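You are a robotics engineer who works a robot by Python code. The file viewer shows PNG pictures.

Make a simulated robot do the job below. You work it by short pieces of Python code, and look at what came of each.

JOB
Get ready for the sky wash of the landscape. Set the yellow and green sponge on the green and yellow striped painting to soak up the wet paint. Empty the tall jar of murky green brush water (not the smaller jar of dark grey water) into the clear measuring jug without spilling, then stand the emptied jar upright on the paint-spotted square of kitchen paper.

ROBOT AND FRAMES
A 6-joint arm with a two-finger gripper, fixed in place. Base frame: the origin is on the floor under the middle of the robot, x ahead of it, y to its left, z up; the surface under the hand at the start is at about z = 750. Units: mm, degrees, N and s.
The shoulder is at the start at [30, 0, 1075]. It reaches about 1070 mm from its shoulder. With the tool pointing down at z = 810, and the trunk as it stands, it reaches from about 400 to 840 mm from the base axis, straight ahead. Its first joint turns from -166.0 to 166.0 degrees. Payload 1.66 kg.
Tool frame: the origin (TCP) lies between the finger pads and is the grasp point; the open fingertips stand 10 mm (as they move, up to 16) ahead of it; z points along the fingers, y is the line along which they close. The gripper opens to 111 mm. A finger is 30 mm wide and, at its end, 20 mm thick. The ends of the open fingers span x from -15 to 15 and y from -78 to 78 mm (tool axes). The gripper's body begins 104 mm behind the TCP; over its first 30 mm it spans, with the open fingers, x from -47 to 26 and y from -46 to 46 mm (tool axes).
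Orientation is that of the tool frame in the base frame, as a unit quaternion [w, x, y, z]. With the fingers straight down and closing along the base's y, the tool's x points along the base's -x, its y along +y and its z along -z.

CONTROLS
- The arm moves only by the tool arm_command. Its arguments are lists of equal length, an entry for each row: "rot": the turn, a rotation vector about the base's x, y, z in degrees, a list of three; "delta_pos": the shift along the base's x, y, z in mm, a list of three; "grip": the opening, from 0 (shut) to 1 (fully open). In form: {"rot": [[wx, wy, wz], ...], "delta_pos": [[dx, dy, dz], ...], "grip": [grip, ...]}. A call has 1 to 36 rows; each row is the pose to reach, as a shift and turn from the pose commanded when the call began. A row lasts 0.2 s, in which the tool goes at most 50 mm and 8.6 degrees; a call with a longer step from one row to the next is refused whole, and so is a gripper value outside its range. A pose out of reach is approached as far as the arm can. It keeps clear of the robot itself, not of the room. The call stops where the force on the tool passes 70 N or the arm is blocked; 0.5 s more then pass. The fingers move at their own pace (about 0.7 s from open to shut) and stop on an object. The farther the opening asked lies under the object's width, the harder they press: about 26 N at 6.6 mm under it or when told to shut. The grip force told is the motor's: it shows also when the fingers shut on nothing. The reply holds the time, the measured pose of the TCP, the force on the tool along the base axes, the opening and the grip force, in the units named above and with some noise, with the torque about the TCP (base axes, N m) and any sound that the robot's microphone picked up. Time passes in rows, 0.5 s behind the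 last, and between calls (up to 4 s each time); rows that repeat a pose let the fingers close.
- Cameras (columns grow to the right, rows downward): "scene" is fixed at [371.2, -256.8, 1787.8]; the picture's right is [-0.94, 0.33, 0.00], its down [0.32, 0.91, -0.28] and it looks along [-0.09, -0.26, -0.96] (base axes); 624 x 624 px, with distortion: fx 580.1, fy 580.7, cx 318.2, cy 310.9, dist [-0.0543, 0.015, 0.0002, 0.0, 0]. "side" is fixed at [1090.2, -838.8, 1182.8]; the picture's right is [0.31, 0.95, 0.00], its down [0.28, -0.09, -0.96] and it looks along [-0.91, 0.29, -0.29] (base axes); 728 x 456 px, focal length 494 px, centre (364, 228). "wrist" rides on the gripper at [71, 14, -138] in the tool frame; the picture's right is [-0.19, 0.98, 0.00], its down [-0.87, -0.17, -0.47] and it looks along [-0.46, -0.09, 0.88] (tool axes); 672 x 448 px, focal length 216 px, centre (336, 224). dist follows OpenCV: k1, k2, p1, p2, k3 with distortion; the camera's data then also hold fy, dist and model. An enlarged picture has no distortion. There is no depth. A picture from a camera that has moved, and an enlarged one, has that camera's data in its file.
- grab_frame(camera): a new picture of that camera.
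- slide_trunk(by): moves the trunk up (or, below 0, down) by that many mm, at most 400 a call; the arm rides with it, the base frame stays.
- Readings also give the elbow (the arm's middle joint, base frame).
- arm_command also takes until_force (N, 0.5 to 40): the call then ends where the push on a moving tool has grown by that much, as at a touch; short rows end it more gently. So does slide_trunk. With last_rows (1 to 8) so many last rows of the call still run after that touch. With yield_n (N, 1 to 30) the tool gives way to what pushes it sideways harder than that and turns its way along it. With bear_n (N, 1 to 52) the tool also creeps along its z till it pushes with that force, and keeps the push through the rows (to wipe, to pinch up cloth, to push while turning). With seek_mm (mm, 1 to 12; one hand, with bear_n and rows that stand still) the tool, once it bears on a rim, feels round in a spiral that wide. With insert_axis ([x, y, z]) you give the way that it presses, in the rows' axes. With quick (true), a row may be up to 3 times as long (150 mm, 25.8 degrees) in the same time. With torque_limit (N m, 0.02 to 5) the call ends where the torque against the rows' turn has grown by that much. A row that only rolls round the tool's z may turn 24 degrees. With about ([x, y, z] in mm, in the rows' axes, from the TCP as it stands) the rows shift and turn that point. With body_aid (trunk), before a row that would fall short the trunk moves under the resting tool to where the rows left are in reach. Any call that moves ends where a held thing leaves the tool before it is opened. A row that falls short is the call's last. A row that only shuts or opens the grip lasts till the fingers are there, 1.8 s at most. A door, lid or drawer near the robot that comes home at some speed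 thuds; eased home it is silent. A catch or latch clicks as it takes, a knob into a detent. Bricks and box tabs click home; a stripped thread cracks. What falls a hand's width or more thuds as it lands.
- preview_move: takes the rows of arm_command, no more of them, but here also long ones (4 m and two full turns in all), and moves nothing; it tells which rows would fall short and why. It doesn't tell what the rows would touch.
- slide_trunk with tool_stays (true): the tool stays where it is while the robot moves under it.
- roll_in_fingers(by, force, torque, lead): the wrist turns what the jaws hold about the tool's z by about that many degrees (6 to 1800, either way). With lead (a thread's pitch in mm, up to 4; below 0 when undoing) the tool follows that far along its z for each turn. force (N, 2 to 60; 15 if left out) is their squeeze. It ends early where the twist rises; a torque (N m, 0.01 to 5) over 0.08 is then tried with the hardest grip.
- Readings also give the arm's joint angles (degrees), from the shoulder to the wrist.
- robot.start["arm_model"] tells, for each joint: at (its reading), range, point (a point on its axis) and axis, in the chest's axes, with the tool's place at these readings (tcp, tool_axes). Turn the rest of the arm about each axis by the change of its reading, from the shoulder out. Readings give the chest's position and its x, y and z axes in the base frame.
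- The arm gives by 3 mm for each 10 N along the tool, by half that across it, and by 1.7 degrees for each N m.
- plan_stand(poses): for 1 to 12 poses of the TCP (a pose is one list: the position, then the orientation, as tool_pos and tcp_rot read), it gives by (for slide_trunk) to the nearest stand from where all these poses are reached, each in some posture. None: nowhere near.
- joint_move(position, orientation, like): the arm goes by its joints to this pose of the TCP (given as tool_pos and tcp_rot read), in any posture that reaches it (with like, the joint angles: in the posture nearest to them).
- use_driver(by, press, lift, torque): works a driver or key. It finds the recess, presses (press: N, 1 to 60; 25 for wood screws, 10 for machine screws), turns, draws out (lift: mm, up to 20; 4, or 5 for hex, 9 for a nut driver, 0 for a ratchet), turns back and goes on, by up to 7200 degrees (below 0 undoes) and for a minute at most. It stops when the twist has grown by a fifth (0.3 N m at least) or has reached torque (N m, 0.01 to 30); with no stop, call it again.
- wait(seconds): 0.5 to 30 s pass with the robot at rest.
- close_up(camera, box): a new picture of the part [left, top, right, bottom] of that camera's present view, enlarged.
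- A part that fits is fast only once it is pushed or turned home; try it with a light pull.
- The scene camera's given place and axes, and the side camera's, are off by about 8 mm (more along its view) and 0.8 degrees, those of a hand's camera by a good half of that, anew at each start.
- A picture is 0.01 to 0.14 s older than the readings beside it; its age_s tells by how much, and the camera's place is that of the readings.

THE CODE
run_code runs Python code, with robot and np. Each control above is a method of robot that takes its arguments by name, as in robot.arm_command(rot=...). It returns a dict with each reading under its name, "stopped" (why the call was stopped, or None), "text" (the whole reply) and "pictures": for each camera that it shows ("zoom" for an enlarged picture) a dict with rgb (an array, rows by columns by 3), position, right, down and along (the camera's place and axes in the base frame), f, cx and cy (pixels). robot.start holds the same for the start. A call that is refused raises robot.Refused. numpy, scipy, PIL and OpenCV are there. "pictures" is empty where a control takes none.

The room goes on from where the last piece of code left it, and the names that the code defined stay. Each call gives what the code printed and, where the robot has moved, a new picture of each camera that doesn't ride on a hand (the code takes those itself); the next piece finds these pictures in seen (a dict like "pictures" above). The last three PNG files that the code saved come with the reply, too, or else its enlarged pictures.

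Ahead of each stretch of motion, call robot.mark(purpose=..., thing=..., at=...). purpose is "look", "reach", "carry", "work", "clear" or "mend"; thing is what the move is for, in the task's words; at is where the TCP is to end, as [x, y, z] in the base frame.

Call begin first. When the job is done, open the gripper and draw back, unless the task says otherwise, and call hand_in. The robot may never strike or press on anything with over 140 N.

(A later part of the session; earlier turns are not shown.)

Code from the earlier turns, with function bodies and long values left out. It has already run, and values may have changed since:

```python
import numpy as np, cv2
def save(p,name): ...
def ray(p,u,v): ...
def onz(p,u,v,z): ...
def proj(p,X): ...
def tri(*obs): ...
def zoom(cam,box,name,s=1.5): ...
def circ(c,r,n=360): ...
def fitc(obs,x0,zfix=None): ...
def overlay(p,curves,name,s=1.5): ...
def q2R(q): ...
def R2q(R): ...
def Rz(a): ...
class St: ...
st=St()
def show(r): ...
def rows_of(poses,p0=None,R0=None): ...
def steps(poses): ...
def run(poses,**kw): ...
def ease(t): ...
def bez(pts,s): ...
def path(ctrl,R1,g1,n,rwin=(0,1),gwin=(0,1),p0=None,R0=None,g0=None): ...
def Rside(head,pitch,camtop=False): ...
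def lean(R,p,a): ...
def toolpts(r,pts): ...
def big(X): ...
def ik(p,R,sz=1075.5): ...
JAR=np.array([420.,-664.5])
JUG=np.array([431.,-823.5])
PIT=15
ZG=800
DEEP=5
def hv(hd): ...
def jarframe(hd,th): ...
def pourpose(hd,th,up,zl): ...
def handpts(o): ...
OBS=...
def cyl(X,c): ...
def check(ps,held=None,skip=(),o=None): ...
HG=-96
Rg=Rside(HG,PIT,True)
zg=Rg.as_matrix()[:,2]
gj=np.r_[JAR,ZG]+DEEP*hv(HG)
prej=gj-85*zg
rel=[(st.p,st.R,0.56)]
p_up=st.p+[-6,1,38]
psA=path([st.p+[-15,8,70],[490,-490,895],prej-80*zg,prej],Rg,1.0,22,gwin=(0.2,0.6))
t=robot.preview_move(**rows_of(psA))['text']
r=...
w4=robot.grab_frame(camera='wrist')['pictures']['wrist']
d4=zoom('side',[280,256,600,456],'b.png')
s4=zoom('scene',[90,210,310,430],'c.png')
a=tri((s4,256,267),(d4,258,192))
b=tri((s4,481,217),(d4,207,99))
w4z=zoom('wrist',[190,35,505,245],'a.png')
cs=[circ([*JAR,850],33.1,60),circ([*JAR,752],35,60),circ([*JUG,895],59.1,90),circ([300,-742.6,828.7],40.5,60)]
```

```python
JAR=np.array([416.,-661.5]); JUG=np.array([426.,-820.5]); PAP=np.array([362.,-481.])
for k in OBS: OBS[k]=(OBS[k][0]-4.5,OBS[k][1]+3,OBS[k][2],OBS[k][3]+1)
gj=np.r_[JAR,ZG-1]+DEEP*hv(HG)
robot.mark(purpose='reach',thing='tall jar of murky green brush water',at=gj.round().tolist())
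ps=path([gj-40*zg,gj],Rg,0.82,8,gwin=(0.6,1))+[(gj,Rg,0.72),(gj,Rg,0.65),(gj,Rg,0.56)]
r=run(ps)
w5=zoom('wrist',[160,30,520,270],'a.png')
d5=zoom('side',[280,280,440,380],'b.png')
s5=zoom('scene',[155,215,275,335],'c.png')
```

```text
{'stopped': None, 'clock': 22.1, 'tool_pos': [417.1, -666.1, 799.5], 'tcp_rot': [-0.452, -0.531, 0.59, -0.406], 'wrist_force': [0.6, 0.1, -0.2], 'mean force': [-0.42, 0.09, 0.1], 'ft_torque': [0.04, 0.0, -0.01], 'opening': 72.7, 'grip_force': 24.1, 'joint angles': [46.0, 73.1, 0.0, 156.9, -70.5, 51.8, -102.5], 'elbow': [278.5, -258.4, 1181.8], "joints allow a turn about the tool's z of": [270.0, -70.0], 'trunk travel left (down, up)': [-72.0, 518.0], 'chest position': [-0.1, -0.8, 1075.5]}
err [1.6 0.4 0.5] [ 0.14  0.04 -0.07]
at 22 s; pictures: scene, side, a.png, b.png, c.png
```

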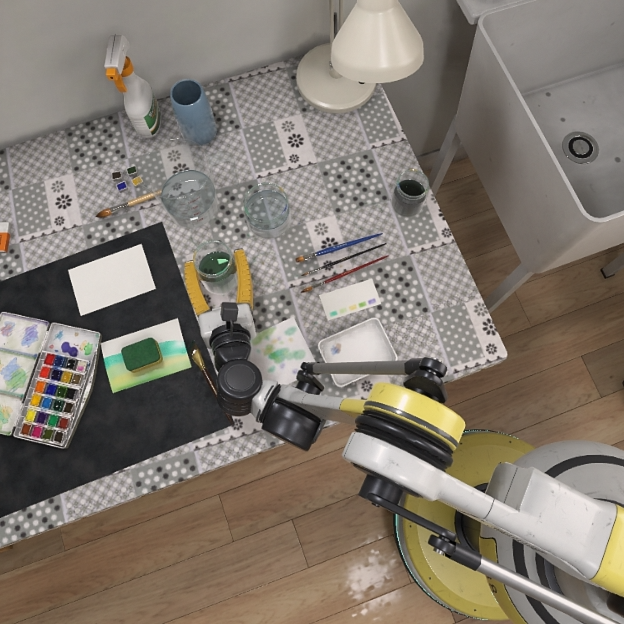

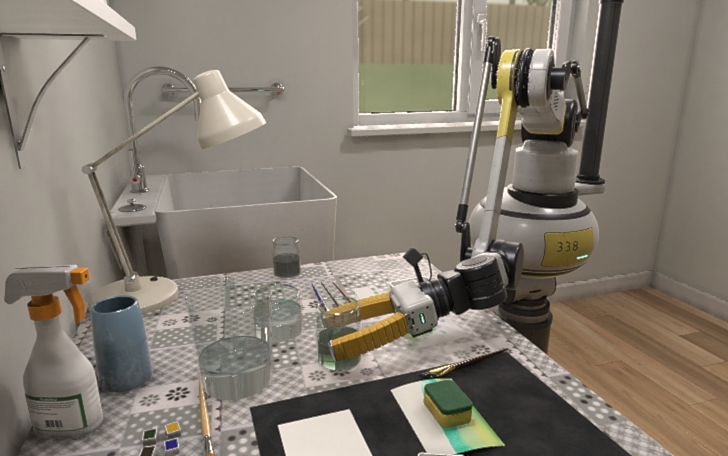

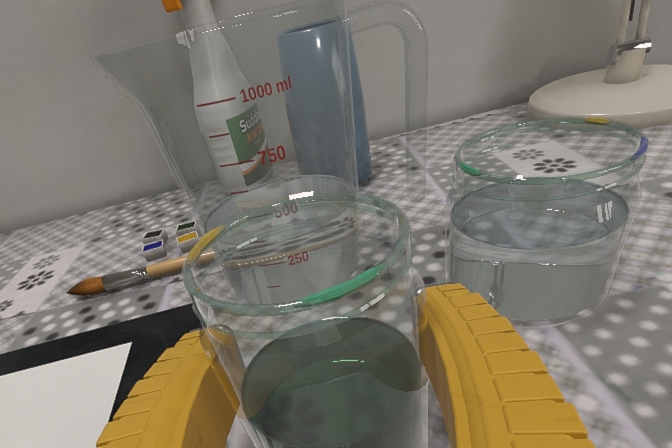

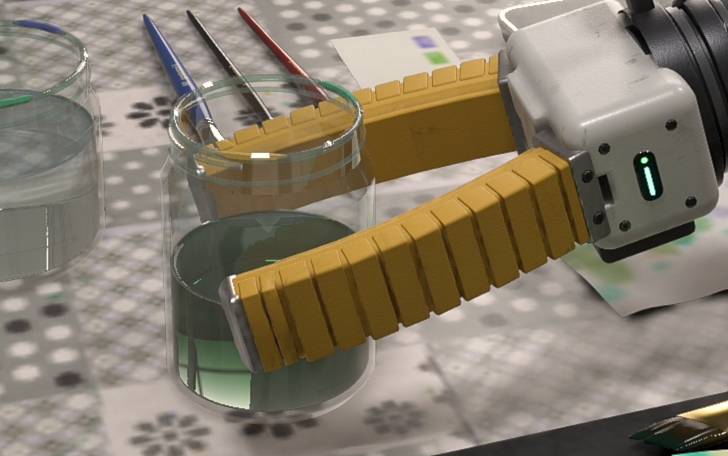

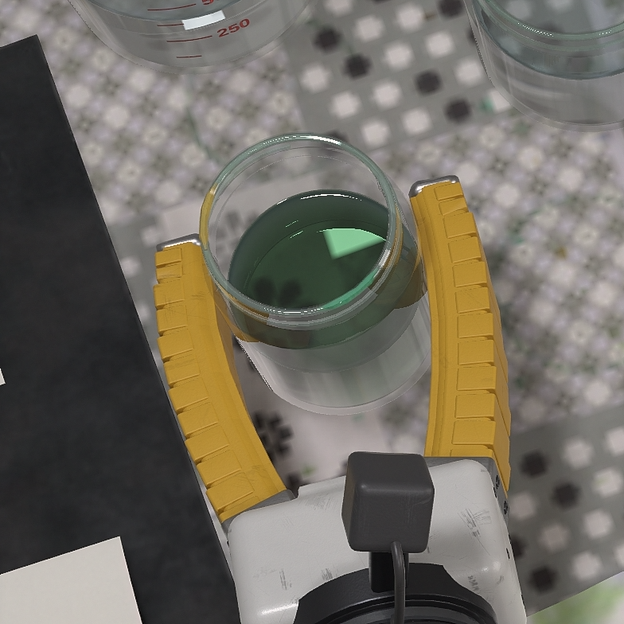

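```python
print('rim',fitc([(s5,[(199,225),(220,168),(295,132),(360,150),(399,215),(380,280),(305,321),(235,300)]),(d5,[(168,122),(200,90),(275,72),(330,79),(364,108),(335,146),(260,162),(195,152)])],[420,-660,850,35]))
Rg0=st.R; gj0=st.p.copy()
jp=np.vstack([circ([*JAR,z],rr,24) for z,rr in[(751,34),(756,37),(770,37),(785,37),(800,37),(815,37),(825,37),(833,37),(840,34),(851,34)]])
held=Rg0.inv().apply(jp-gj0)
def pourpose(hd,th,up,zl):
    h,d,Q=jarframe(hd,th); lip=np.r_[JUG,zl]-up*d
    return lip+Q.apply(-33*d+np.array([0,0,-51.5])+DEEP*h), Q*Rside(hd,PIT,True)
from scipy.interpolate import PchipInterpolator as PC
HP=-94
TH=[40,55,70,90,110,130]
upf=PC(TH,[34,28,25,22,17,12]); zlf=PC(TH,[962,954,946,935,927,922])
pp=lambda th: pourpose(HP,th,float(upf(th)),float(zlf(th)))+(0.56,)
check([pp(t) for t in range(40,131,10)],held,skip=('jar',),o=73)
p40,R40,_=pp(40)
psC=path([gj0+[0,0,130],gj0+[50,-10,175],p40+[0,60,15],p40],R40,0.56,24,rwin=(0.45,1))
print(steps(psC)); check(psC,held,skip=('jar',),o=73)
print(robot.preview_move(**rows_of(psC+[pp(t) for t in range(50,131,10)]))['text'])
```

```text
rim (array([ 422.2, -663. ,  850.7,   33.7]), np.float64(2.1))
[ 518. -832.  944.] [ 51.8  73.5 123.1 -69.3  34.2 -66.3 653.8] table 134 [('jug', -4), ('spout', -4)]
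[ 516. -832.  949.] [ 52.4  72.7 124.6 -71.4  31.4 -55.1 647.5] table 141 [('spout', -3), ('jug', 1)]
[ 513. -832.  954.] [ 52.9  72.2 126.  -74.5  29.  -42.8 642.2] table 143 [('spout', -1), ('jug', 5)]
[ 510. -831.  959.] [ 53.3  72.  127.4 -78.7  27.  -29.4 637.8] table 146 [('spout', 5), ('jug', 7)]
[ 505. -831.  964.] [ 53.8  72.  128.7 -84.   25.5 -15.1 633.9] table 151 [('spout', 8), ('jug', 10)]
[ 499. -831.  968.] [ 54.3  72.1 130.  -90.   24.7  -0.  630.3] table 158 [('jug', 12), ('spout', 12)]
[ 490. -830.  972.] [ 54.7  72.3 131.4 -96.2  24.6  15.3 626.6] table 155 [('jug', 12), ('spout', 12)]
[ 480. -829.  976.] [  55.2   72.5  132.7 -102.    25.1   30.3  623.3] table 143 [('jug', 15), ('spout', 15)]
[ 468. -828.  978.] [  55.6   72.9  133.9 -107.    26.3   44.5  620.7] table 128 [('jug', 18), ('spout', 19)]
[ 456. -828.  980.] [  56.    73.3  134.9 -110.8   28.    57.6  618.7] table 115 [('jug', 21), ('spout', 23)]
(np.float64(20.248862805858753), np.float64(4.753105486293344))
[ 415. -666.  800.] [  46.1   73.2  157.3  -70.7   51.6 -102.3  535.1] table 1 [('clear', 41), ('jug', 62)]
[ 416. -666.  804.] [  46.1   72.6  157.1  -70.7   51.6 -102.3  533.6] table 5 [('clear', 41), ('jug', 62)]
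[ 416. -667.  811.] [  46.1   71.7  156.7  -70.7   51.6 -102.3  531.2] table 12 [('clear', 41), ('jug', 62)]
[ 416. -667.  820.] [  46.    70.5  156.2  -70.7   51.6 -102.3  528.2] table 21 [('clear', 41), ('jug', 62)]
[ 417. -667.  831.] [  46.    68.9  155.4  -70.7   51.6 -102.3  524.8] table 32 [('clear', 43), ('jug', 61)]
[ 418. -667.  844.] [  45.9   67.1  154.4  -70.7   51.7 -102.2  521.6] table 45 [('clear', 46), ('jug', 61)]
[ 420. -668.  860.] [  45.8   65.2  153.1  -70.8   51.8 -102.2  519.1] table 61 [('clear', 50), ('jug', 60)]
[ 424. -670.  876.] [  45.7   63.3  151.3  -70.8   51.9 -102.1  518.1] table 77 [('clear', 57), ('jug', 58)]
[ 429. -673.  893.] [  45.6   61.4  149.1  -70.8   52.  -102.1  519.5] table 94 [('jug', 55), ('clear', 68)]
[ 436. -678.  910.] [  45.4   59.9  146.5  -70.9   52.2 -102.   524.4] table 111 [('jug', 50), ('clear', 82)]
[ 446. -685.  926.] [  45.3   59.   143.4  -70.9   52.3 -101.9  533.5] table 127 [('jug', 44), ('spout', 90)]
[ 457. -696.  939.] [  45.3   58.8  140.2  -70.8   52.  -101.2  546.4] table 139 [('jug', 35), ('spout', 77)]
[ 469. -710.  948.] [ 45.6  59.5 137.1 -70.6  51.2 -99.7 561.4] table 147 [('jug', 27), ('spout', 62)]
[ 480. -726.  953.] [ 46.   60.7 134.3 -70.2  50.  -97.3 576.9] table 151 [('jug', 21), ('spout', 47)]
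[ 490. -742.  955.] [ 46.6  62.2 131.8 -69.8  48.3 -94.2 591.6] table 151 [('jug', 17), ('spout', 34)]
[ 498. -758.  956.] [ 47.4  63.9 129.7 -69.4  46.3 -90.6 605. ] table 150 [('jug', 13), ('spout', 23)]
[ 505. -774.  955.] [ 48.1  65.7 127.9 -69.1  44.2 -86.6 616.8] table 147 [('jug', 11), ('spout', 14)]
[ 510. -788.  953.] [ 48.9  67.5 126.5 -68.8  42.  -82.5 626.8] table 144 [('spout', 8), ('jug', 12)]
[ 514. -801.  951.] [ 49.7  69.1 125.4 -68.8  39.9 -78.3 635.2] table 141 [('spout', 6), ('jug', 10)]
[ 516. -812.  948.] [ 50.4  70.6 124.5 -68.8  38.  -74.5 642. ] table 139 [('jug', 5), ('spout', 5)]
[ 517. -820.  947.] [ 51.   71.8 123.8 -69.   36.4 -71.1 647.3] table 137 [('jug', 0), ('spout', 0)]
[ 518. -827.  945.] [ 51.4  72.7 123.4 -69.1  35.2 -68.5 650.9] table 135 [('jug', -3), ('spout', -3)]
[ 518. -831.  944.] [ 51.7  73.3 123.2 -69.3  34.4 -66.9 653.1] table 134 [('jug', -3), ('spout', -3)]
[ 518. -832.  944.] [ 51.8  73.5 123.1 -69.3  34.2 -66.3 653.8] table 134 [('jug', -4), ('spout', -4)]
every row is in reach
at 22 s; pictures: scene, side
```

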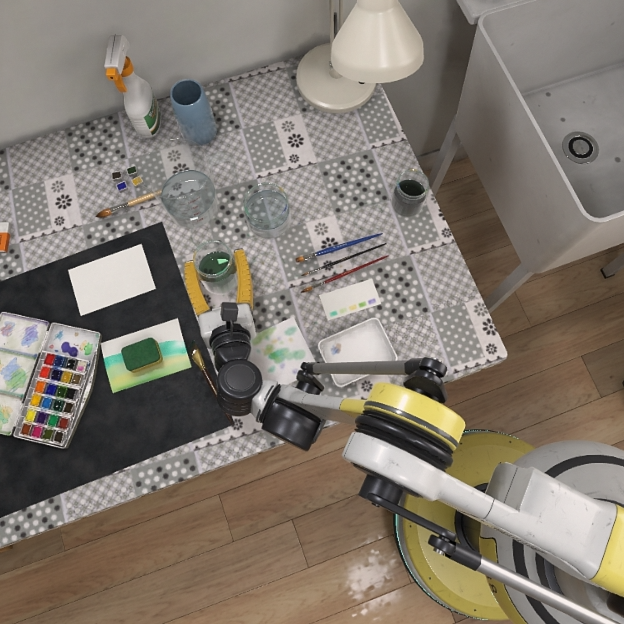

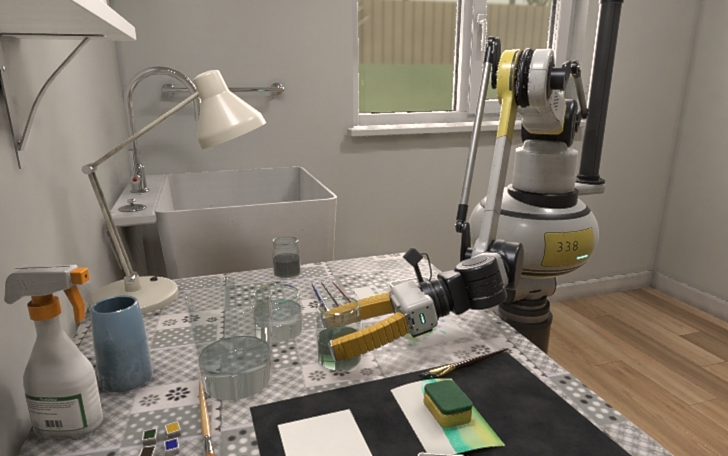

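```python
upf=PC(TH,[34,29,26,23,17,12]); zlf=PC(TH,[982,969,954,937,927,921])
check([pp(t) for t in range(40,131,10)],held,skip=('jar',),o=73)
p40,R40,_=pp(40)
psC=path([gj0+[0,0,140],gj0+[50,-10,185],p40+[-5,60,8],p40],R40,0.56,25,rwin=(0.42,1))
print(steps(psC)); check(psC[10::2],held,skip=('jar',),o=73)
t=robot.preview_move(**rows_of(psC+[pp(t) for t in range(50,131,10)]))['text'];print(t)
if t.startswith('every'):
    robot.mark(purpose='carry',thing='tall jar of murky green brush water',at=p40.round().tolist())
    r=run(psC)
w6=robot.grab_frame(camera='wrist')['pictures']['wrist']; save(w6,'a.png')
d6=zoom('side',[100,200,400,388],'b.png')
s6=zoom('scene',[70,100,250,280],'c.png')
```

```text
[ 518. -832.  964.] [ 51.8  71.3 121.8 -69.3  34.2 -66.3 651.6] table 154 [('jug', 15), ('spout', 15)]
[ 517. -832.  966.] [ 52.3  70.9 123.4 -71.4  31.4 -55.  646. ] table 157 [('spout', 13), ('jug', 13)]
[ 514. -832.  967.] [ 52.8  70.9 125.1 -74.5  29.  -42.8 641.3] table 155 [('spout', 11), ('jug', 15)]
[ 511. -831.  967.] [ 53.3  71.2 126.7 -78.8  27.  -29.4 637.3] table 154 [('spout', 12), ('jug', 15)]
[ 506. -831.  968.] [ 53.7  71.6 128.3 -84.   25.6 -15.1 633.8] table 156 [('spout', 13), ('jug', 15)]
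[ 500. -831.  970.] [ 54.2  72.  129.8 -90.   24.8  -0.  630.6] table 160 [('jug', 14), ('spout', 14)]
[ 491. -830.  973.] [ 54.7  72.3 131.3 -96.2  24.6  15.3 626.8] table 156 [('jug', 13), ('spout', 13)]
[ 480. -829.  976.] [  55.2   72.5  132.7 -102.    25.1   30.3  623.3] table 143 [('jug', 15), ('spout', 15)]
[ 468. -828.  978.] [  55.6   72.9  133.9 -107.    26.3   44.5  620.7] table 127 [('jug', 18), ('spout', 18)]
[ 456. -828.  979.] [  56.    73.4  135.  -110.8   28.    57.6  618.9] table 114 [('jug', 20), ('spout', 22)]
(np.float64(20.02322682852235), np.float64(4.323591975550619))
[ 439. -680.  924.] [  45.4   58.4  144.8  -70.9   52.2 -101.9  525.2] table 125 [('jug', 48), ('clear', 91)]
[ 459. -700.  952.] [ 45.6  57.5 138.8 -70.6  51.2 -99.5 546.7] table 151 [('jug', 34), ('spout', 74)]
[ 481. -729.  966.] [ 46.4  59.2 133.2 -69.9  48.6 -94.5 575.6] table 162 [('jug', 27), ('spout', 49)]
[ 498. -761.  970.] [ 47.8  62.4 128.9 -69.2  44.9 -87.7 602.4] table 163 [('jug', 22), ('spout', 29)]
[ 509. -790.  969.] [ 49.3  65.7 125.7 -68.8  40.9 -80.2 623.8] table 160 [('spout', 19), ('jug', 21)]
[ 515. -813.  966.] [ 50.6  68.6 123.5 -68.9  37.4 -73.2 639.3] table 156 [('spout', 17), ('jug', 22)]
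[ 517. -827.  964.] [ 51.5  70.6 122.2 -69.2  35.  -68.2 648.5] table 155 [('jug', 16), ('spout', 16)]
[ 518. -832.  964.] [ 51.8  71.3 121.8 -69.3  34.2 -66.3 651.6] table 154 [('jug', 15), ('spout', 15)]
every row is in reach
{'stopped': None, 'clock': 27.6, 'tool_pos': [519.1, -831.8, 964.0], 'tcp_rot': [-0.233, -0.355, 0.686, -0.591], 'wrist_force': [-0.5, 0.9, -4.0], 'ft_torque': [-0.02, 0.01, 0.02], 'opening': 72.7, 'grip_force': 24.2, 'joint angles': [51.7, 71.5, 0.0, 121.4, -69.9, 34.3, -65.8], 'elbow': [249.2, -277.7, 1195.0], "joints allow a turn about the tool's z of": [240.0, -100.0], 'trunk travel left (down, up)': [-72.0, 518.0], 'chest position': [0.2, -1.1, 1075.5]}
err [1.3 0.1 0.2] [-0.29 -0.17  0.04]
at 28 s; pictures: scene, side, a.png, b.png, c.png
```

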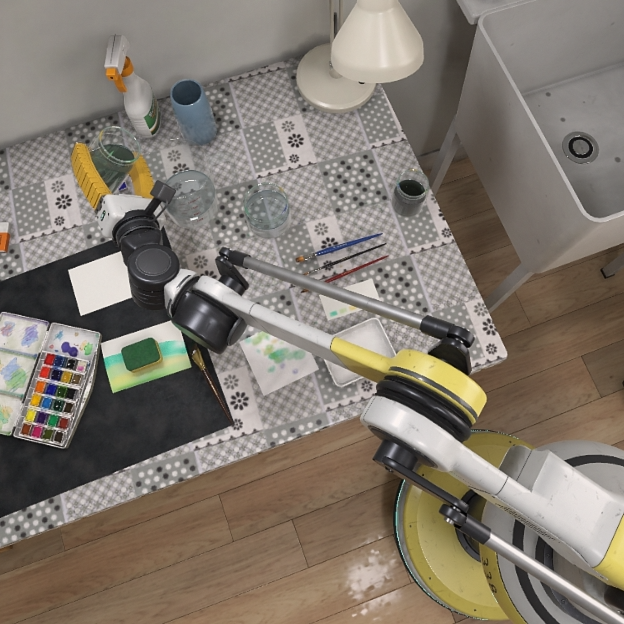

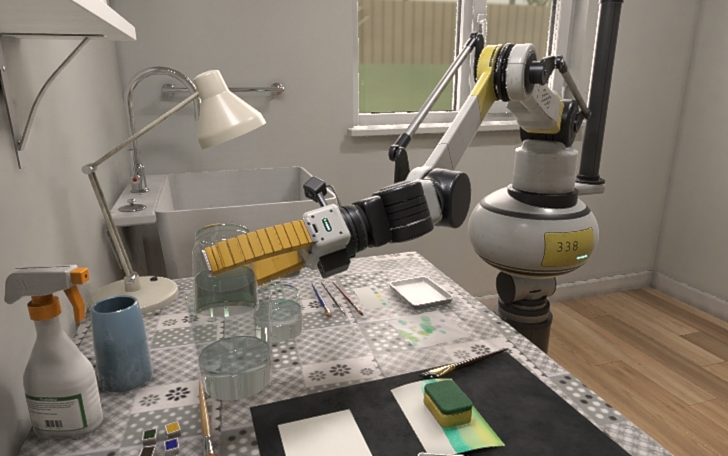

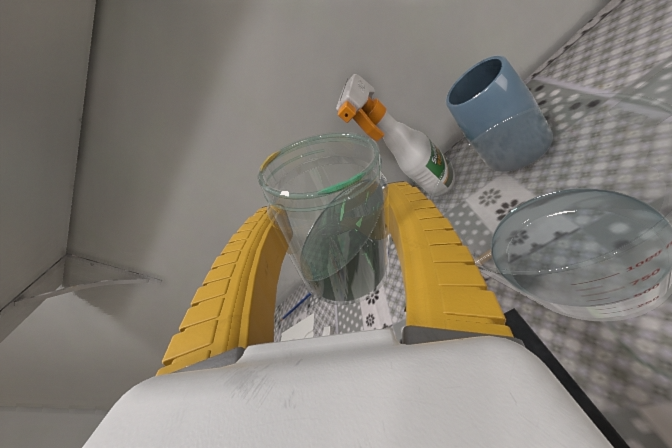

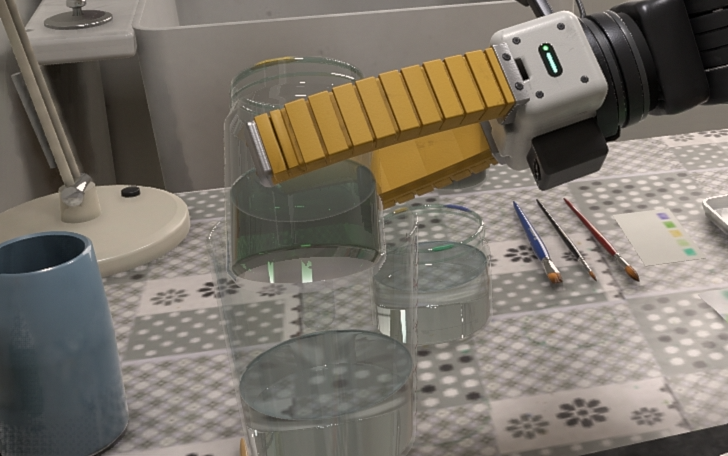

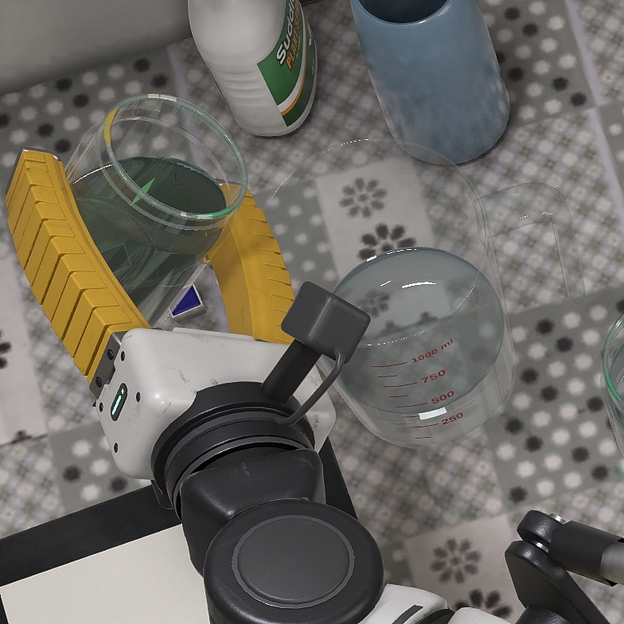

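```python
X=toolpts(r,held); rim=X[-24:]; lip=rim[np.argmin(rim[:,2])]; print('lip',lip)
drop=np.array([[lip[0],lip[1],z] for z in np.arange(800,lip[2],5)])
off=np.array([4.5,-2,0])
cs=[rim,X[:24],drop,circ([*JUG,896],59,90),circ([*JUG,802],50.6,60)]
overlay(s6,[c+off for c in cs],'a.png');overlay(w6,cs,'b.png')
w6z=zoom('wrist',[160,30,520,270],'c.png')
```

```text
lip [ 460.15131887 -821.53870686  981.76494414]
at 28 s; pictures: a.png, b.png, c.png
```

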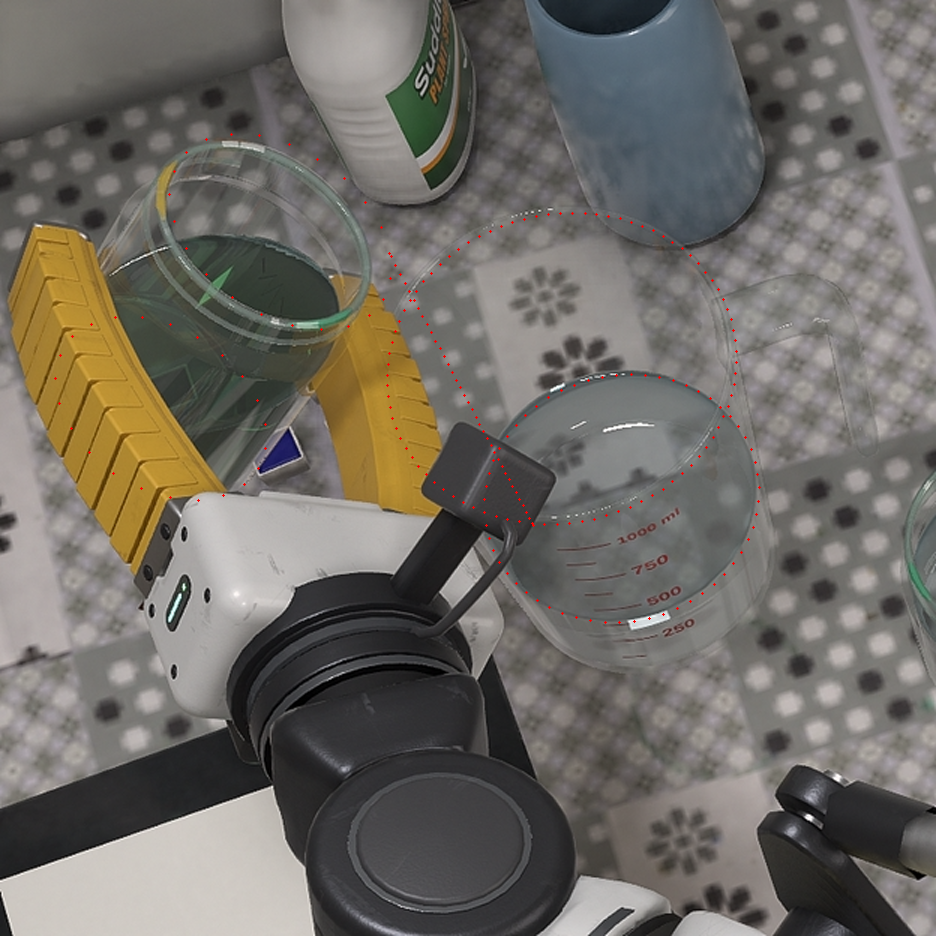

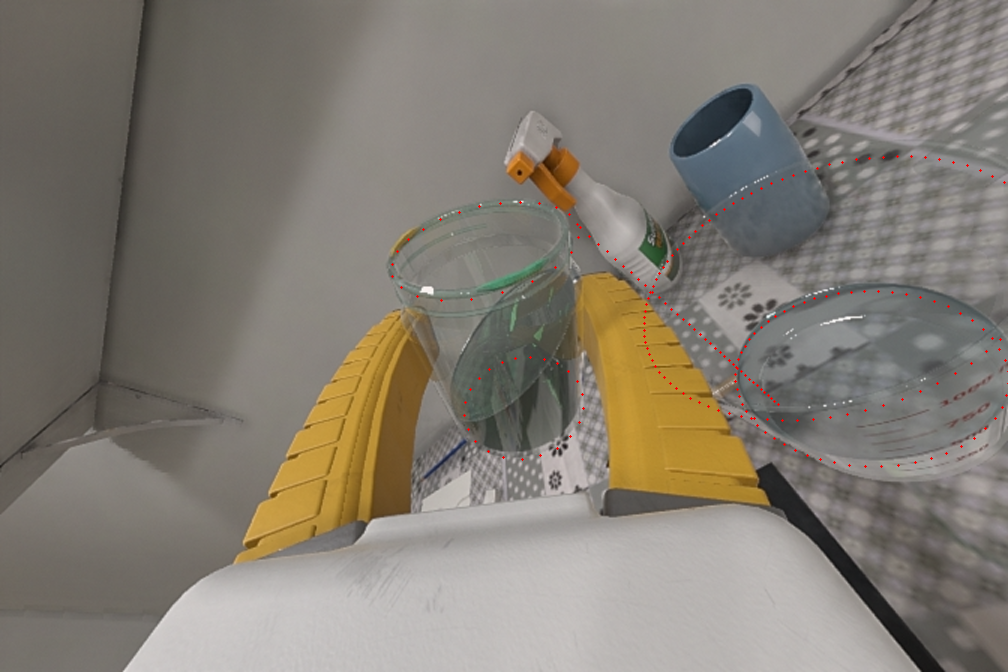

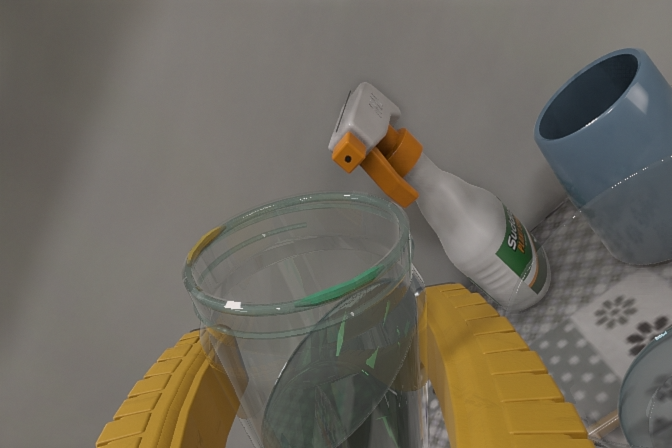

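```python
upf=PC(TH,[34,26,23,20,15,10]); zlf=PC(TH,[982,969,954,937,927,921])
ths=[42,45.5,49,52.5,55.5]+list(np.arange(58,96,2.5))+[98.5,102,106,110.5,115,119.5,123.5,127,129,130]
psP=[pp(t) for t in ths]+[pp(130)]*4
print(len(psP),steps(psP)); check(psP[2:20:3],held,skip=('jar',),o=73)
t=robot.preview_move(**rows_of(psP))['text'];print(t)
if t.startswith('every'):
    robot.mark(purpose='work',thing='pour the tall jar of murky green brush water into the clear measuring jug',at=psP[-1][0].round().tolist())
    r=run(psP)
w7=robot.grab_frame(camera='wrist')['pictures']['wrist']; save(w7,'a.png')
d7=zoom('side',[100,215,400,403],'b.png')
s7=zoom('scene',[90,100,270,280],'c.png')
```

```text
35 (np.float64(5.3613754654710375), np.float64(4.500000000000014))
[ 514. -832.  966.] [ 52.4  70.7 123.6 -71.1  31.6 -56.3 645. ] table 157 [('spout', 12), ('jug', 12)]
[ 512. -832.  967.] [ 52.9  70.6 125.1 -73.7  29.3 -45.4 640.1] table 156 [('spout', 11), ('jug', 13)]
[ 510. -831.  967.] [ 53.3  70.8 126.4 -76.6  27.7 -35.6 637.1] table 154 [('spout', 10), ('jug', 15)]
[ 507. -831.  968.] [ 53.6  71.  127.6 -80.2  26.4 -25.3 634.2] table 155 [('spout', 11), ('jug', 14)]
[ 503. -831.  968.] [ 53.9  71.3 128.7 -84.3  25.4 -14.4 631.7] table 156 [('spout', 13), ('jug', 14)]
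[ 498. -831.  970.] [ 54.3  71.7 129.9 -88.8  24.7  -3.1 629.4] table 158 [('spout', 13), ('jug', 14)]
every row is in reach
{'stopped': None, 'clock': 34.6, 'tool_pos': [456.7, -827.6, 979.7], 'tcp_rot': [-0.302, -0.173, -0.621, 0.702], 'wrist_force': [-0.8, 0.5, -1.4], 'mean force': [-0.18, -0.01, -2.27], 'ft_torque': [-0.02, 0.03, 0.01], 'opening': 72.7, 'grip_force': 23.8, 'joint angles': [56.0, 73.2, 0.0, 135.1, -111.1, 27.9, 57.6], 'elbow': [229.4, -295.4, 1183.4], "joints allow a turn about the tool's z of": [110.0, -230.0], 'trunk travel left (down, up)': [-72.0, 518.0], 'chest position': [-0.0, -0.9, 1075.5]}
err [ 2.9 -0.1  0.3] [-0.15  0.16  0.08]
at 35 s; pictures: scene, side, a.png, b.png, c.png
```

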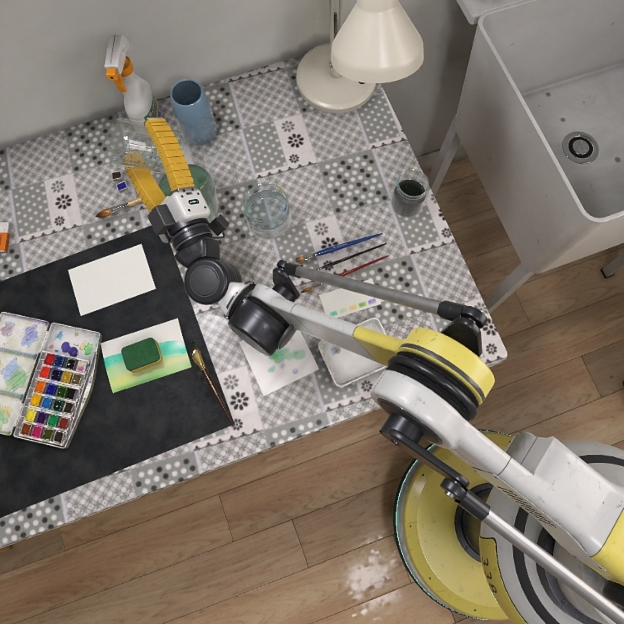

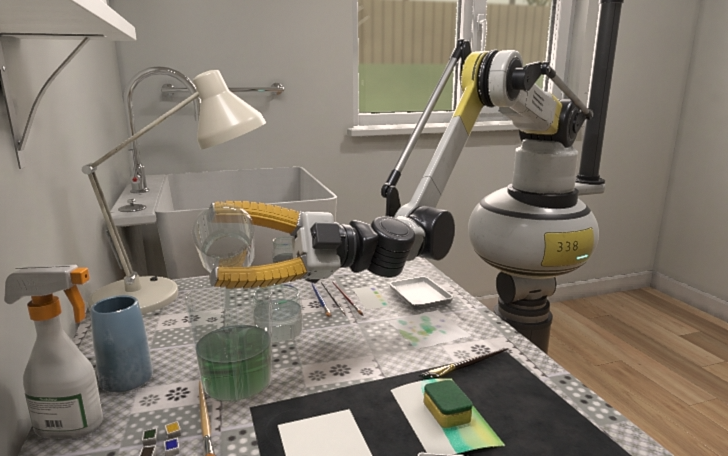

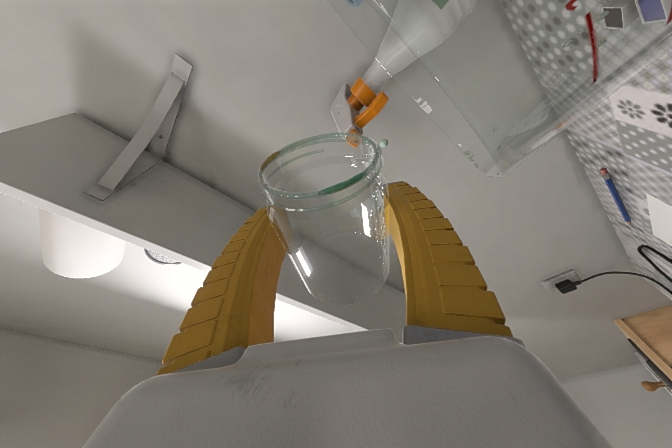

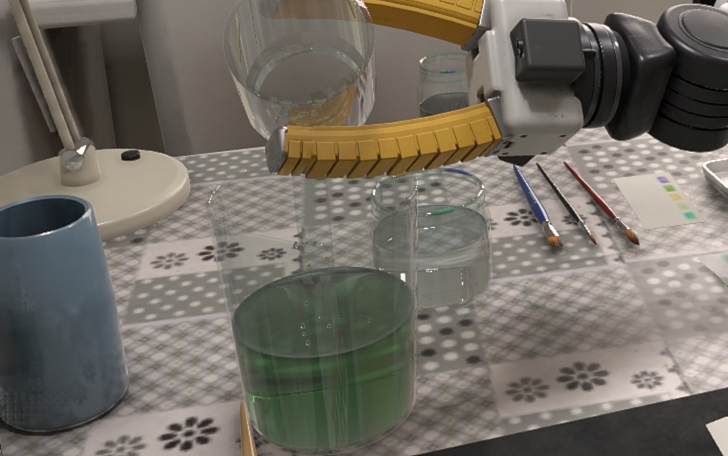

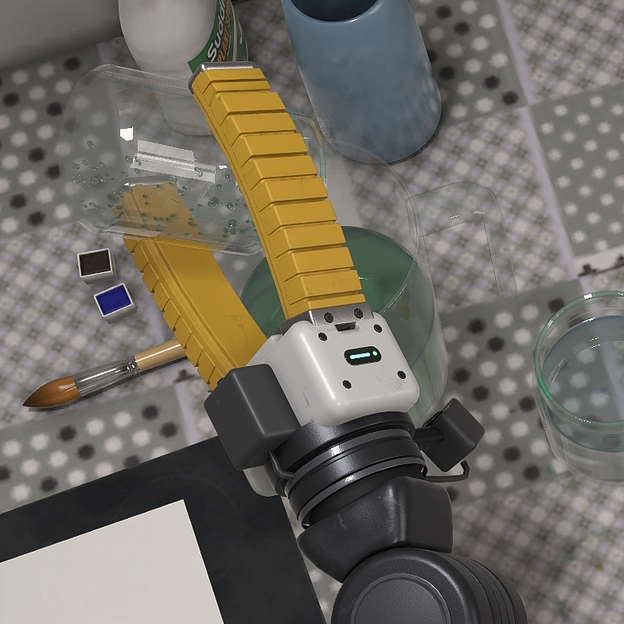

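```python
HS=-128; Rs=Rside(HS,PIT,True); zs=Rs.as_matrix()[:,2]
PAP=np.array([362.,-481.5])
pset=np.r_[PAP,799.5]+DEEP*hv(HS); pab=pset+[0,0,9]
N=35; DL=4
tr=[st.p.copy()]*DL+[p for p,_,_ in path([st.p+[0,150,5],pab+[10,-15,160],pab],st.R,0.56,N-DL)]
v=np.r_[2,4.5,6.5,np.full(12,7.8),7,6,5,4,3,2,1]; v=v/v.sum()*130
th=np.r_[130-np.cumsum(v),np.zeros(N-len(v))]
psB=[]
for i in range(N):
    hd=HP+(HS-HP)*float(ease((i+1-10)/(N-3-10)))
    psB.append((tr[i],jarframe(hd,th[i])[2]*Rside(hd,PIT,True),0.56))
print(steps(psB)); check(psB,held,skip=('jar',),o=73)
print(robot.preview_move(**rows_of(psB+[(pset-[0,0,5],Rs,.56)]))['text'])
w8=zoom('wrist',[220,70,490,250],'a.png')
```

```text
(np.float64(22.219735265388973), np.float64(7.672184609558621))
[ 454. -827.  979.] [  56.2   73.   135.3 -110.3   27.3   55.3  616.5] table 116 [('jug', 19), ('spout', 21)]
[ 454. -827.  979.] [  56.4   72.3  135.4 -108.9   26.3   49.9  614. ] table 123 [('jug', 19), ('spout', 20)]
[ 454. -827.  979.] [  56.7   71.3  135.4 -106.5   24.9   41.7  610.5] table 133 [('jug', 19), ('spout', 20)]
[ 454. -827.  979.] [  56.9   70.1  135.3 -102.8   23.5   31.   606.9] table 147 [('jug', 19), ('spout', 21)]
[ 454. -826.  979.] [ 57.   68.8 135.2 -98.3  22.6  19.7 603.1] table 159 [('jug', 19), ('spout', 24)]
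[ 454. -823.  980.] [ 56.9  67.4 135.2 -93.3  22.2   7.8 598. ] table 167 [('jug', 21), ('spout', 24)]
[ 454. -817.  980.] [ 56.7  65.8 135.4 -88.2  22.3  -4.3 591.9] table 168 [('jug', 22), ('spout', 22)]
[ 453. -810.  980.] [ 56.3  64.2 135.7 -83.3  23.1 -16.1 584.6] table 167 [('jug', 21), ('spout', 22)]
[ 453. -800.  980.] [ 55.7  62.4 136.1 -79.   24.4 -27.3 576.4] table 167 [('jug', 21), ('spout', 26)]
[ 452. -788.  980.] [ 55.   60.6 136.7 -75.5  26.1 -37.6 567.3] table 168 [('jug', 22), ('spout', 34)]
[ 451. -775.  980.] [ 54.1  58.8 137.4 -72.9  28.5 -47.1 557.7] table 169 [('jug', 23), ('spout', 36)]
[ 449. -759.  980.] [ 52.9  57.1 138.1 -71.4  31.6 -55.4 548.1] table 172 [('jug', 26), ('spout', 42)]
[ 446. -743.  979.] [ 51.5  55.6 138.8 -70.6  35.4 -62.9 538.8] table 170 [('jug', 29), ('spout', 51)]
[ 443. -725.  978.] [ 49.9  54.2 139.5 -70.5  39.8 -69.7 530.2] table 168 [('jug', 33), ('spout', 63)]
[ 439. -706.  977.] [ 48.2  53.2 140.2 -70.9  44.7 -76.  522.5] table 167 [('jug', 42), ('spout', 78)]
[ 434. -686.  974.] [ 46.4  52.4 141.1 -71.4  49.7 -81.3 515.5] table 167 [('jug', 54), ('spout', 96)]
[ 429. -666.  971.] [ 44.6  51.9 142.1 -72.1  54.7 -85.6 508.9] table 165 [('jug', 69), ('spout', 114)]
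[ 423. -645.  967.] [ 42.8  51.7 143.2 -72.8  59.7 -88.9 502.7] table 163 [('jug', 86), ('clear', 123)]
[ 417. -625.  962.] [ 41.1  51.7 144.5 -73.4  64.5 -91.3 496.9] table 160 [('jug', 104), ('clear', 125)]
[ 410. -605.  955.] [ 39.6  51.9 145.9 -73.9  69.  -92.9 491.6] table 155 [('jug', 123), ('clear', 128)]
[ 403. -585.  947.] [ 38.1  52.4 147.5 -74.3  73.2 -93.6 486.6] table 148 [('clear', 133), ('jug', 143)]
[ 396. -567.  938.] [ 36.8  53.2 149.2 -74.6  77.1 -93.5 482.2] table 139 [('clear', 139), ('tray', 154)]
[ 389. -550.  927.] [ 35.6  54.2 151.1 -74.8  80.5 -92.6 478.5] table 128 [('tray', 136), ('clear', 144)]
[ 383. -535.  915.] [ 34.6  55.6 152.8 -74.9  83.7 -91.7 476.6] table 116 [('tray', 118), ('clear', 151)]
[ 377. -522.  901.] [ 33.8  57.3 154.5 -75.   86.5 -90.9 476.6] table 102 [('tray', 101), ('sponge', 154)]
[ 372. -512.  887.] [ 33.1  59.1 156.  -75.   89.  -90.3 478.4] table 88 [('tray', 84), ('sponge', 151)]
[ 368. -503.  873.] [ 32.6  61.1 157.2 -75.   91.2 -89.7 481.7] table 74 [('tray', 69), ('sponge', 147)]
[ 365. -497.  859.] [ 32.3  63.  158.2 -75.   92.9 -89.2 486. ] table 60 [('tray', 55), ('sponge', 144)]
[ 363. -493.  847.] [ 32.1  64.9 159.1 -75.   94.2 -88.9 490.6] table 48 [('tray', 44), ('sponge', 142)]
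[ 361. -490.  836.] [ 31.9  66.5 159.8 -74.9  95.2 -88.6 495.1] table 37 [('tray', 36), ('sponge', 140)]
[ 360. -488.  826.] [ 31.8  67.9 160.3 -74.9  95.8 -88.4 498.7] table 27 [('tray', 31), ('sponge', 138)]
[ 360. -487.  818.] [ 31.8  69.  160.9 -74.9  96.  -88.4 501.1] table 19 [('tray', 28), ('sponge', 137)]
[ 359. -486.  813.] [ 31.7  69.7 161.3 -74.9  96.  -88.4 502.5] table 14 [('tray', 22), ('sponge', 137)]
[ 359. -486.  810.] [ 31.7  70.2 161.6 -74.9  96.1 -88.4 503.5] table 11 [('tray', 19), ('sponge', 137)]
[ 359. -485.  808.] [ 31.7  70.4 161.7 -74.9  96.1 -88.4 503.8] table 10 [('tray', 18), ('sponge', 137)]
every row is in reach
at 35 s; pictures: scene, side, a.png
```

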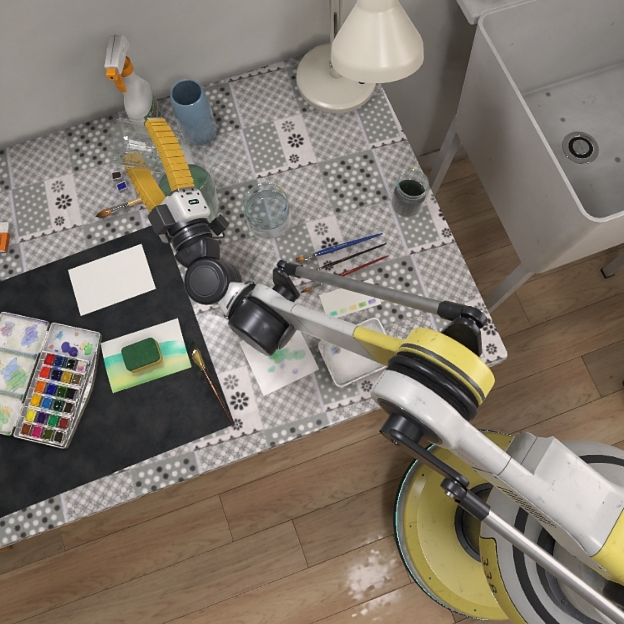

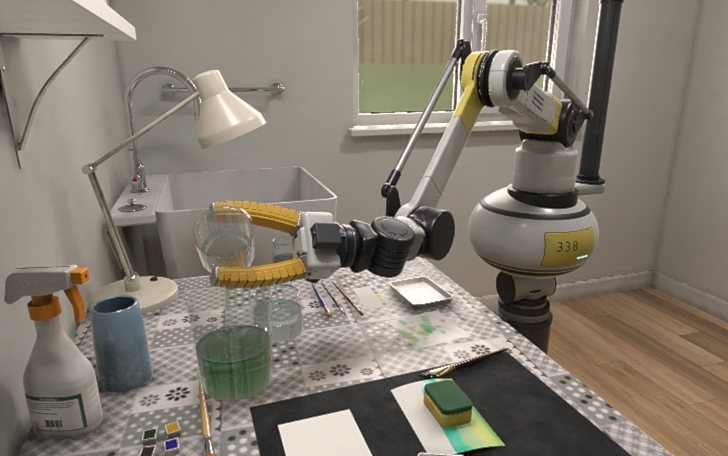

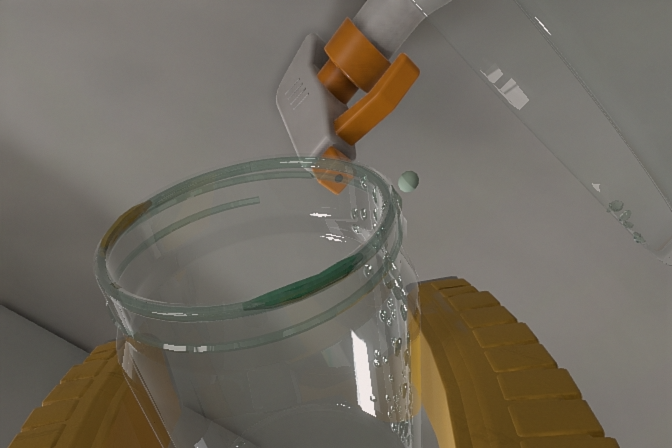

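```python
robot.mark(purpose='carry',thing='emptied jar',at=pset.round().tolist())
r=run([(st.p,st.R,0.56)]+psB)
w9=zoom('wrist',[160,30,520,270],'a.png')
d9=zoom('side',[360,250,552,370],'b.png')
s9=zoom('scene',[205,280,355,430],'c.png')
```

```text
{'stopped': None, 'clock': 42.2, 'tool_pos': [360.8, -484.1, 809.0], 'tcp_rot': [-0.545, -0.349, 0.714, -0.268], 'wrist_force': [-0.1, -0.4, -2.1], 'ft_torque': [-0.04, 0.03, 0.0], 'opening': 72.7, 'grip_force': 24.3, 'joint angles': [31.6, 70.0, 0.0, 161.6, -74.7, 96.0, -88.3], 'elbow': [332.9, -180.8, 1199.6], "joints allow a turn about the tool's z of": [260.0, -80.0], 'trunk travel left (down, up)': [-72.0, 518.0], 'chest position': [-0.0, -0.8, 1075.5]}
err [1.9 1.3 0.5] [ 0.1  -0.24  0.2 ]
at 42 s; pictures: scene, side, a.png, b.png, c.png
```

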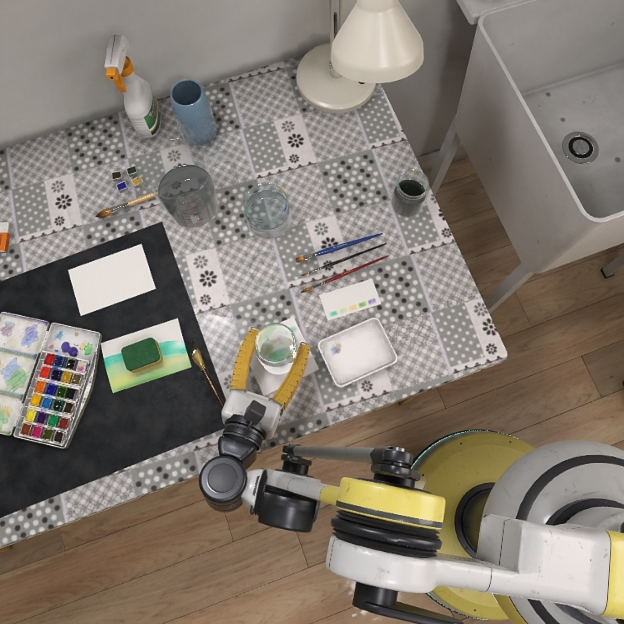

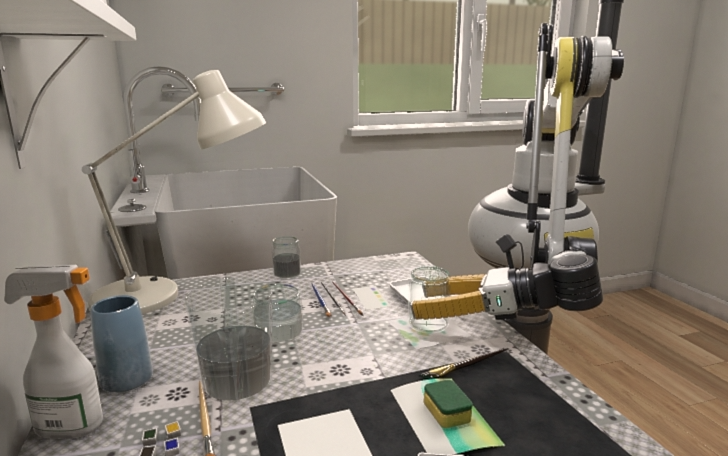

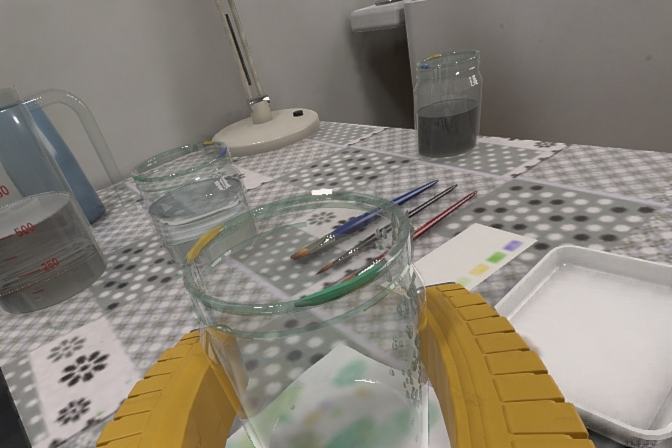

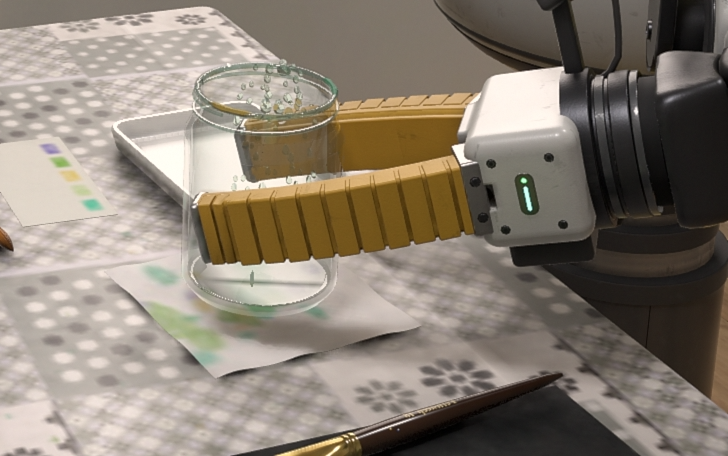

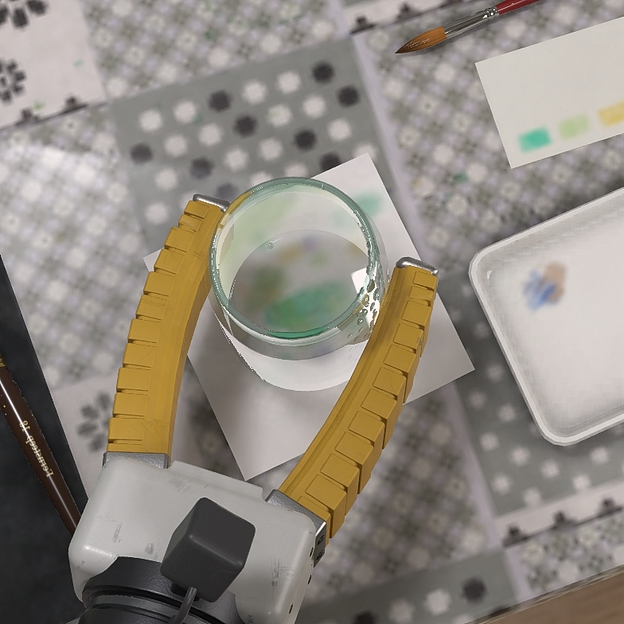

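```python
robot.mark(purpose='carry',thing='emptied jar',at=pset.round().tolist())
ps=[(np.r_[pset[:2]+[-1,-0.5],z],Rs,0.56) for z in (806,803.5,801.5,800,798.8,797.6,796.4,795.2)]
r=run(ps,until_force=3)
d10=zoom('side',[360,250,552,370],'b.png')
```

```text
{'stopped': "stopped in row 6: the force on the tool changed by as much as was asked; the commanded pose now lies on the row's line, as far along as the tool got", 'clock': 44.0, 'tool_pos': [360.0, -485.6, 799.4], 'tcp_rot': [-0.545, -0.349, 0.713, -0.268], 'wrist_force': [0.2, 0.4, 0.6], 'ft_torque': [0.01, 0.02, 0.01], 'opening': 72.7, 'grip_force': 23.7, 'joint angles': [31.7, 71.2, 0.0, 162.1, -74.6, 95.9, -88.4], 'elbow': [331.5, -185.9, 1194.8], "joints allow a turn about the tool's z of": [260.0, -80.0], 'trunk travel left (down, up)': [-72.0, 518.0], 'chest position': [-0.1, -0.7, 1075.5], 'stopped in row 6': "the force on the tool changed by as much as was asked; the commanded pose now lies on the row's line, as far along as the tool got"}
clock: 44.0
tool_pos: [360.0, -485.6, 799.4]
tcp_rot: [-0.545, -0.349, 0.713, -0.268]
wrist_force: [0.2, 0.4, 0.6]
ft_torque: [0.01, 0.02, 0.01]
opening: 72.7
grip_force: 23.7
joint angles: [31.7, 71.2, 0.0, 162.1, -74.6, 95.9, -88.4]
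elbow: [331.5, -185.9, 1194.8]
joints allow a turn about the tool's z of: [260.0, -80.0]
trunk travel left (down, up): [-72.0, 518.0]
chest position: [-0.1, -0.7, 1075.5]
chest axes: [[1.0, 0.0, 0.0], [0.0, 1.0, 0.0], [0.0, 0.0, 1.0]]
stopped in row 6: the force on the tool changed by as much as was asked; the commanded pose now lies on the row's line, as far along as the tool got
err [0. 0. 0.] [0. 0. 0.]
at 44 s; pictures: scene, side, b.png
```

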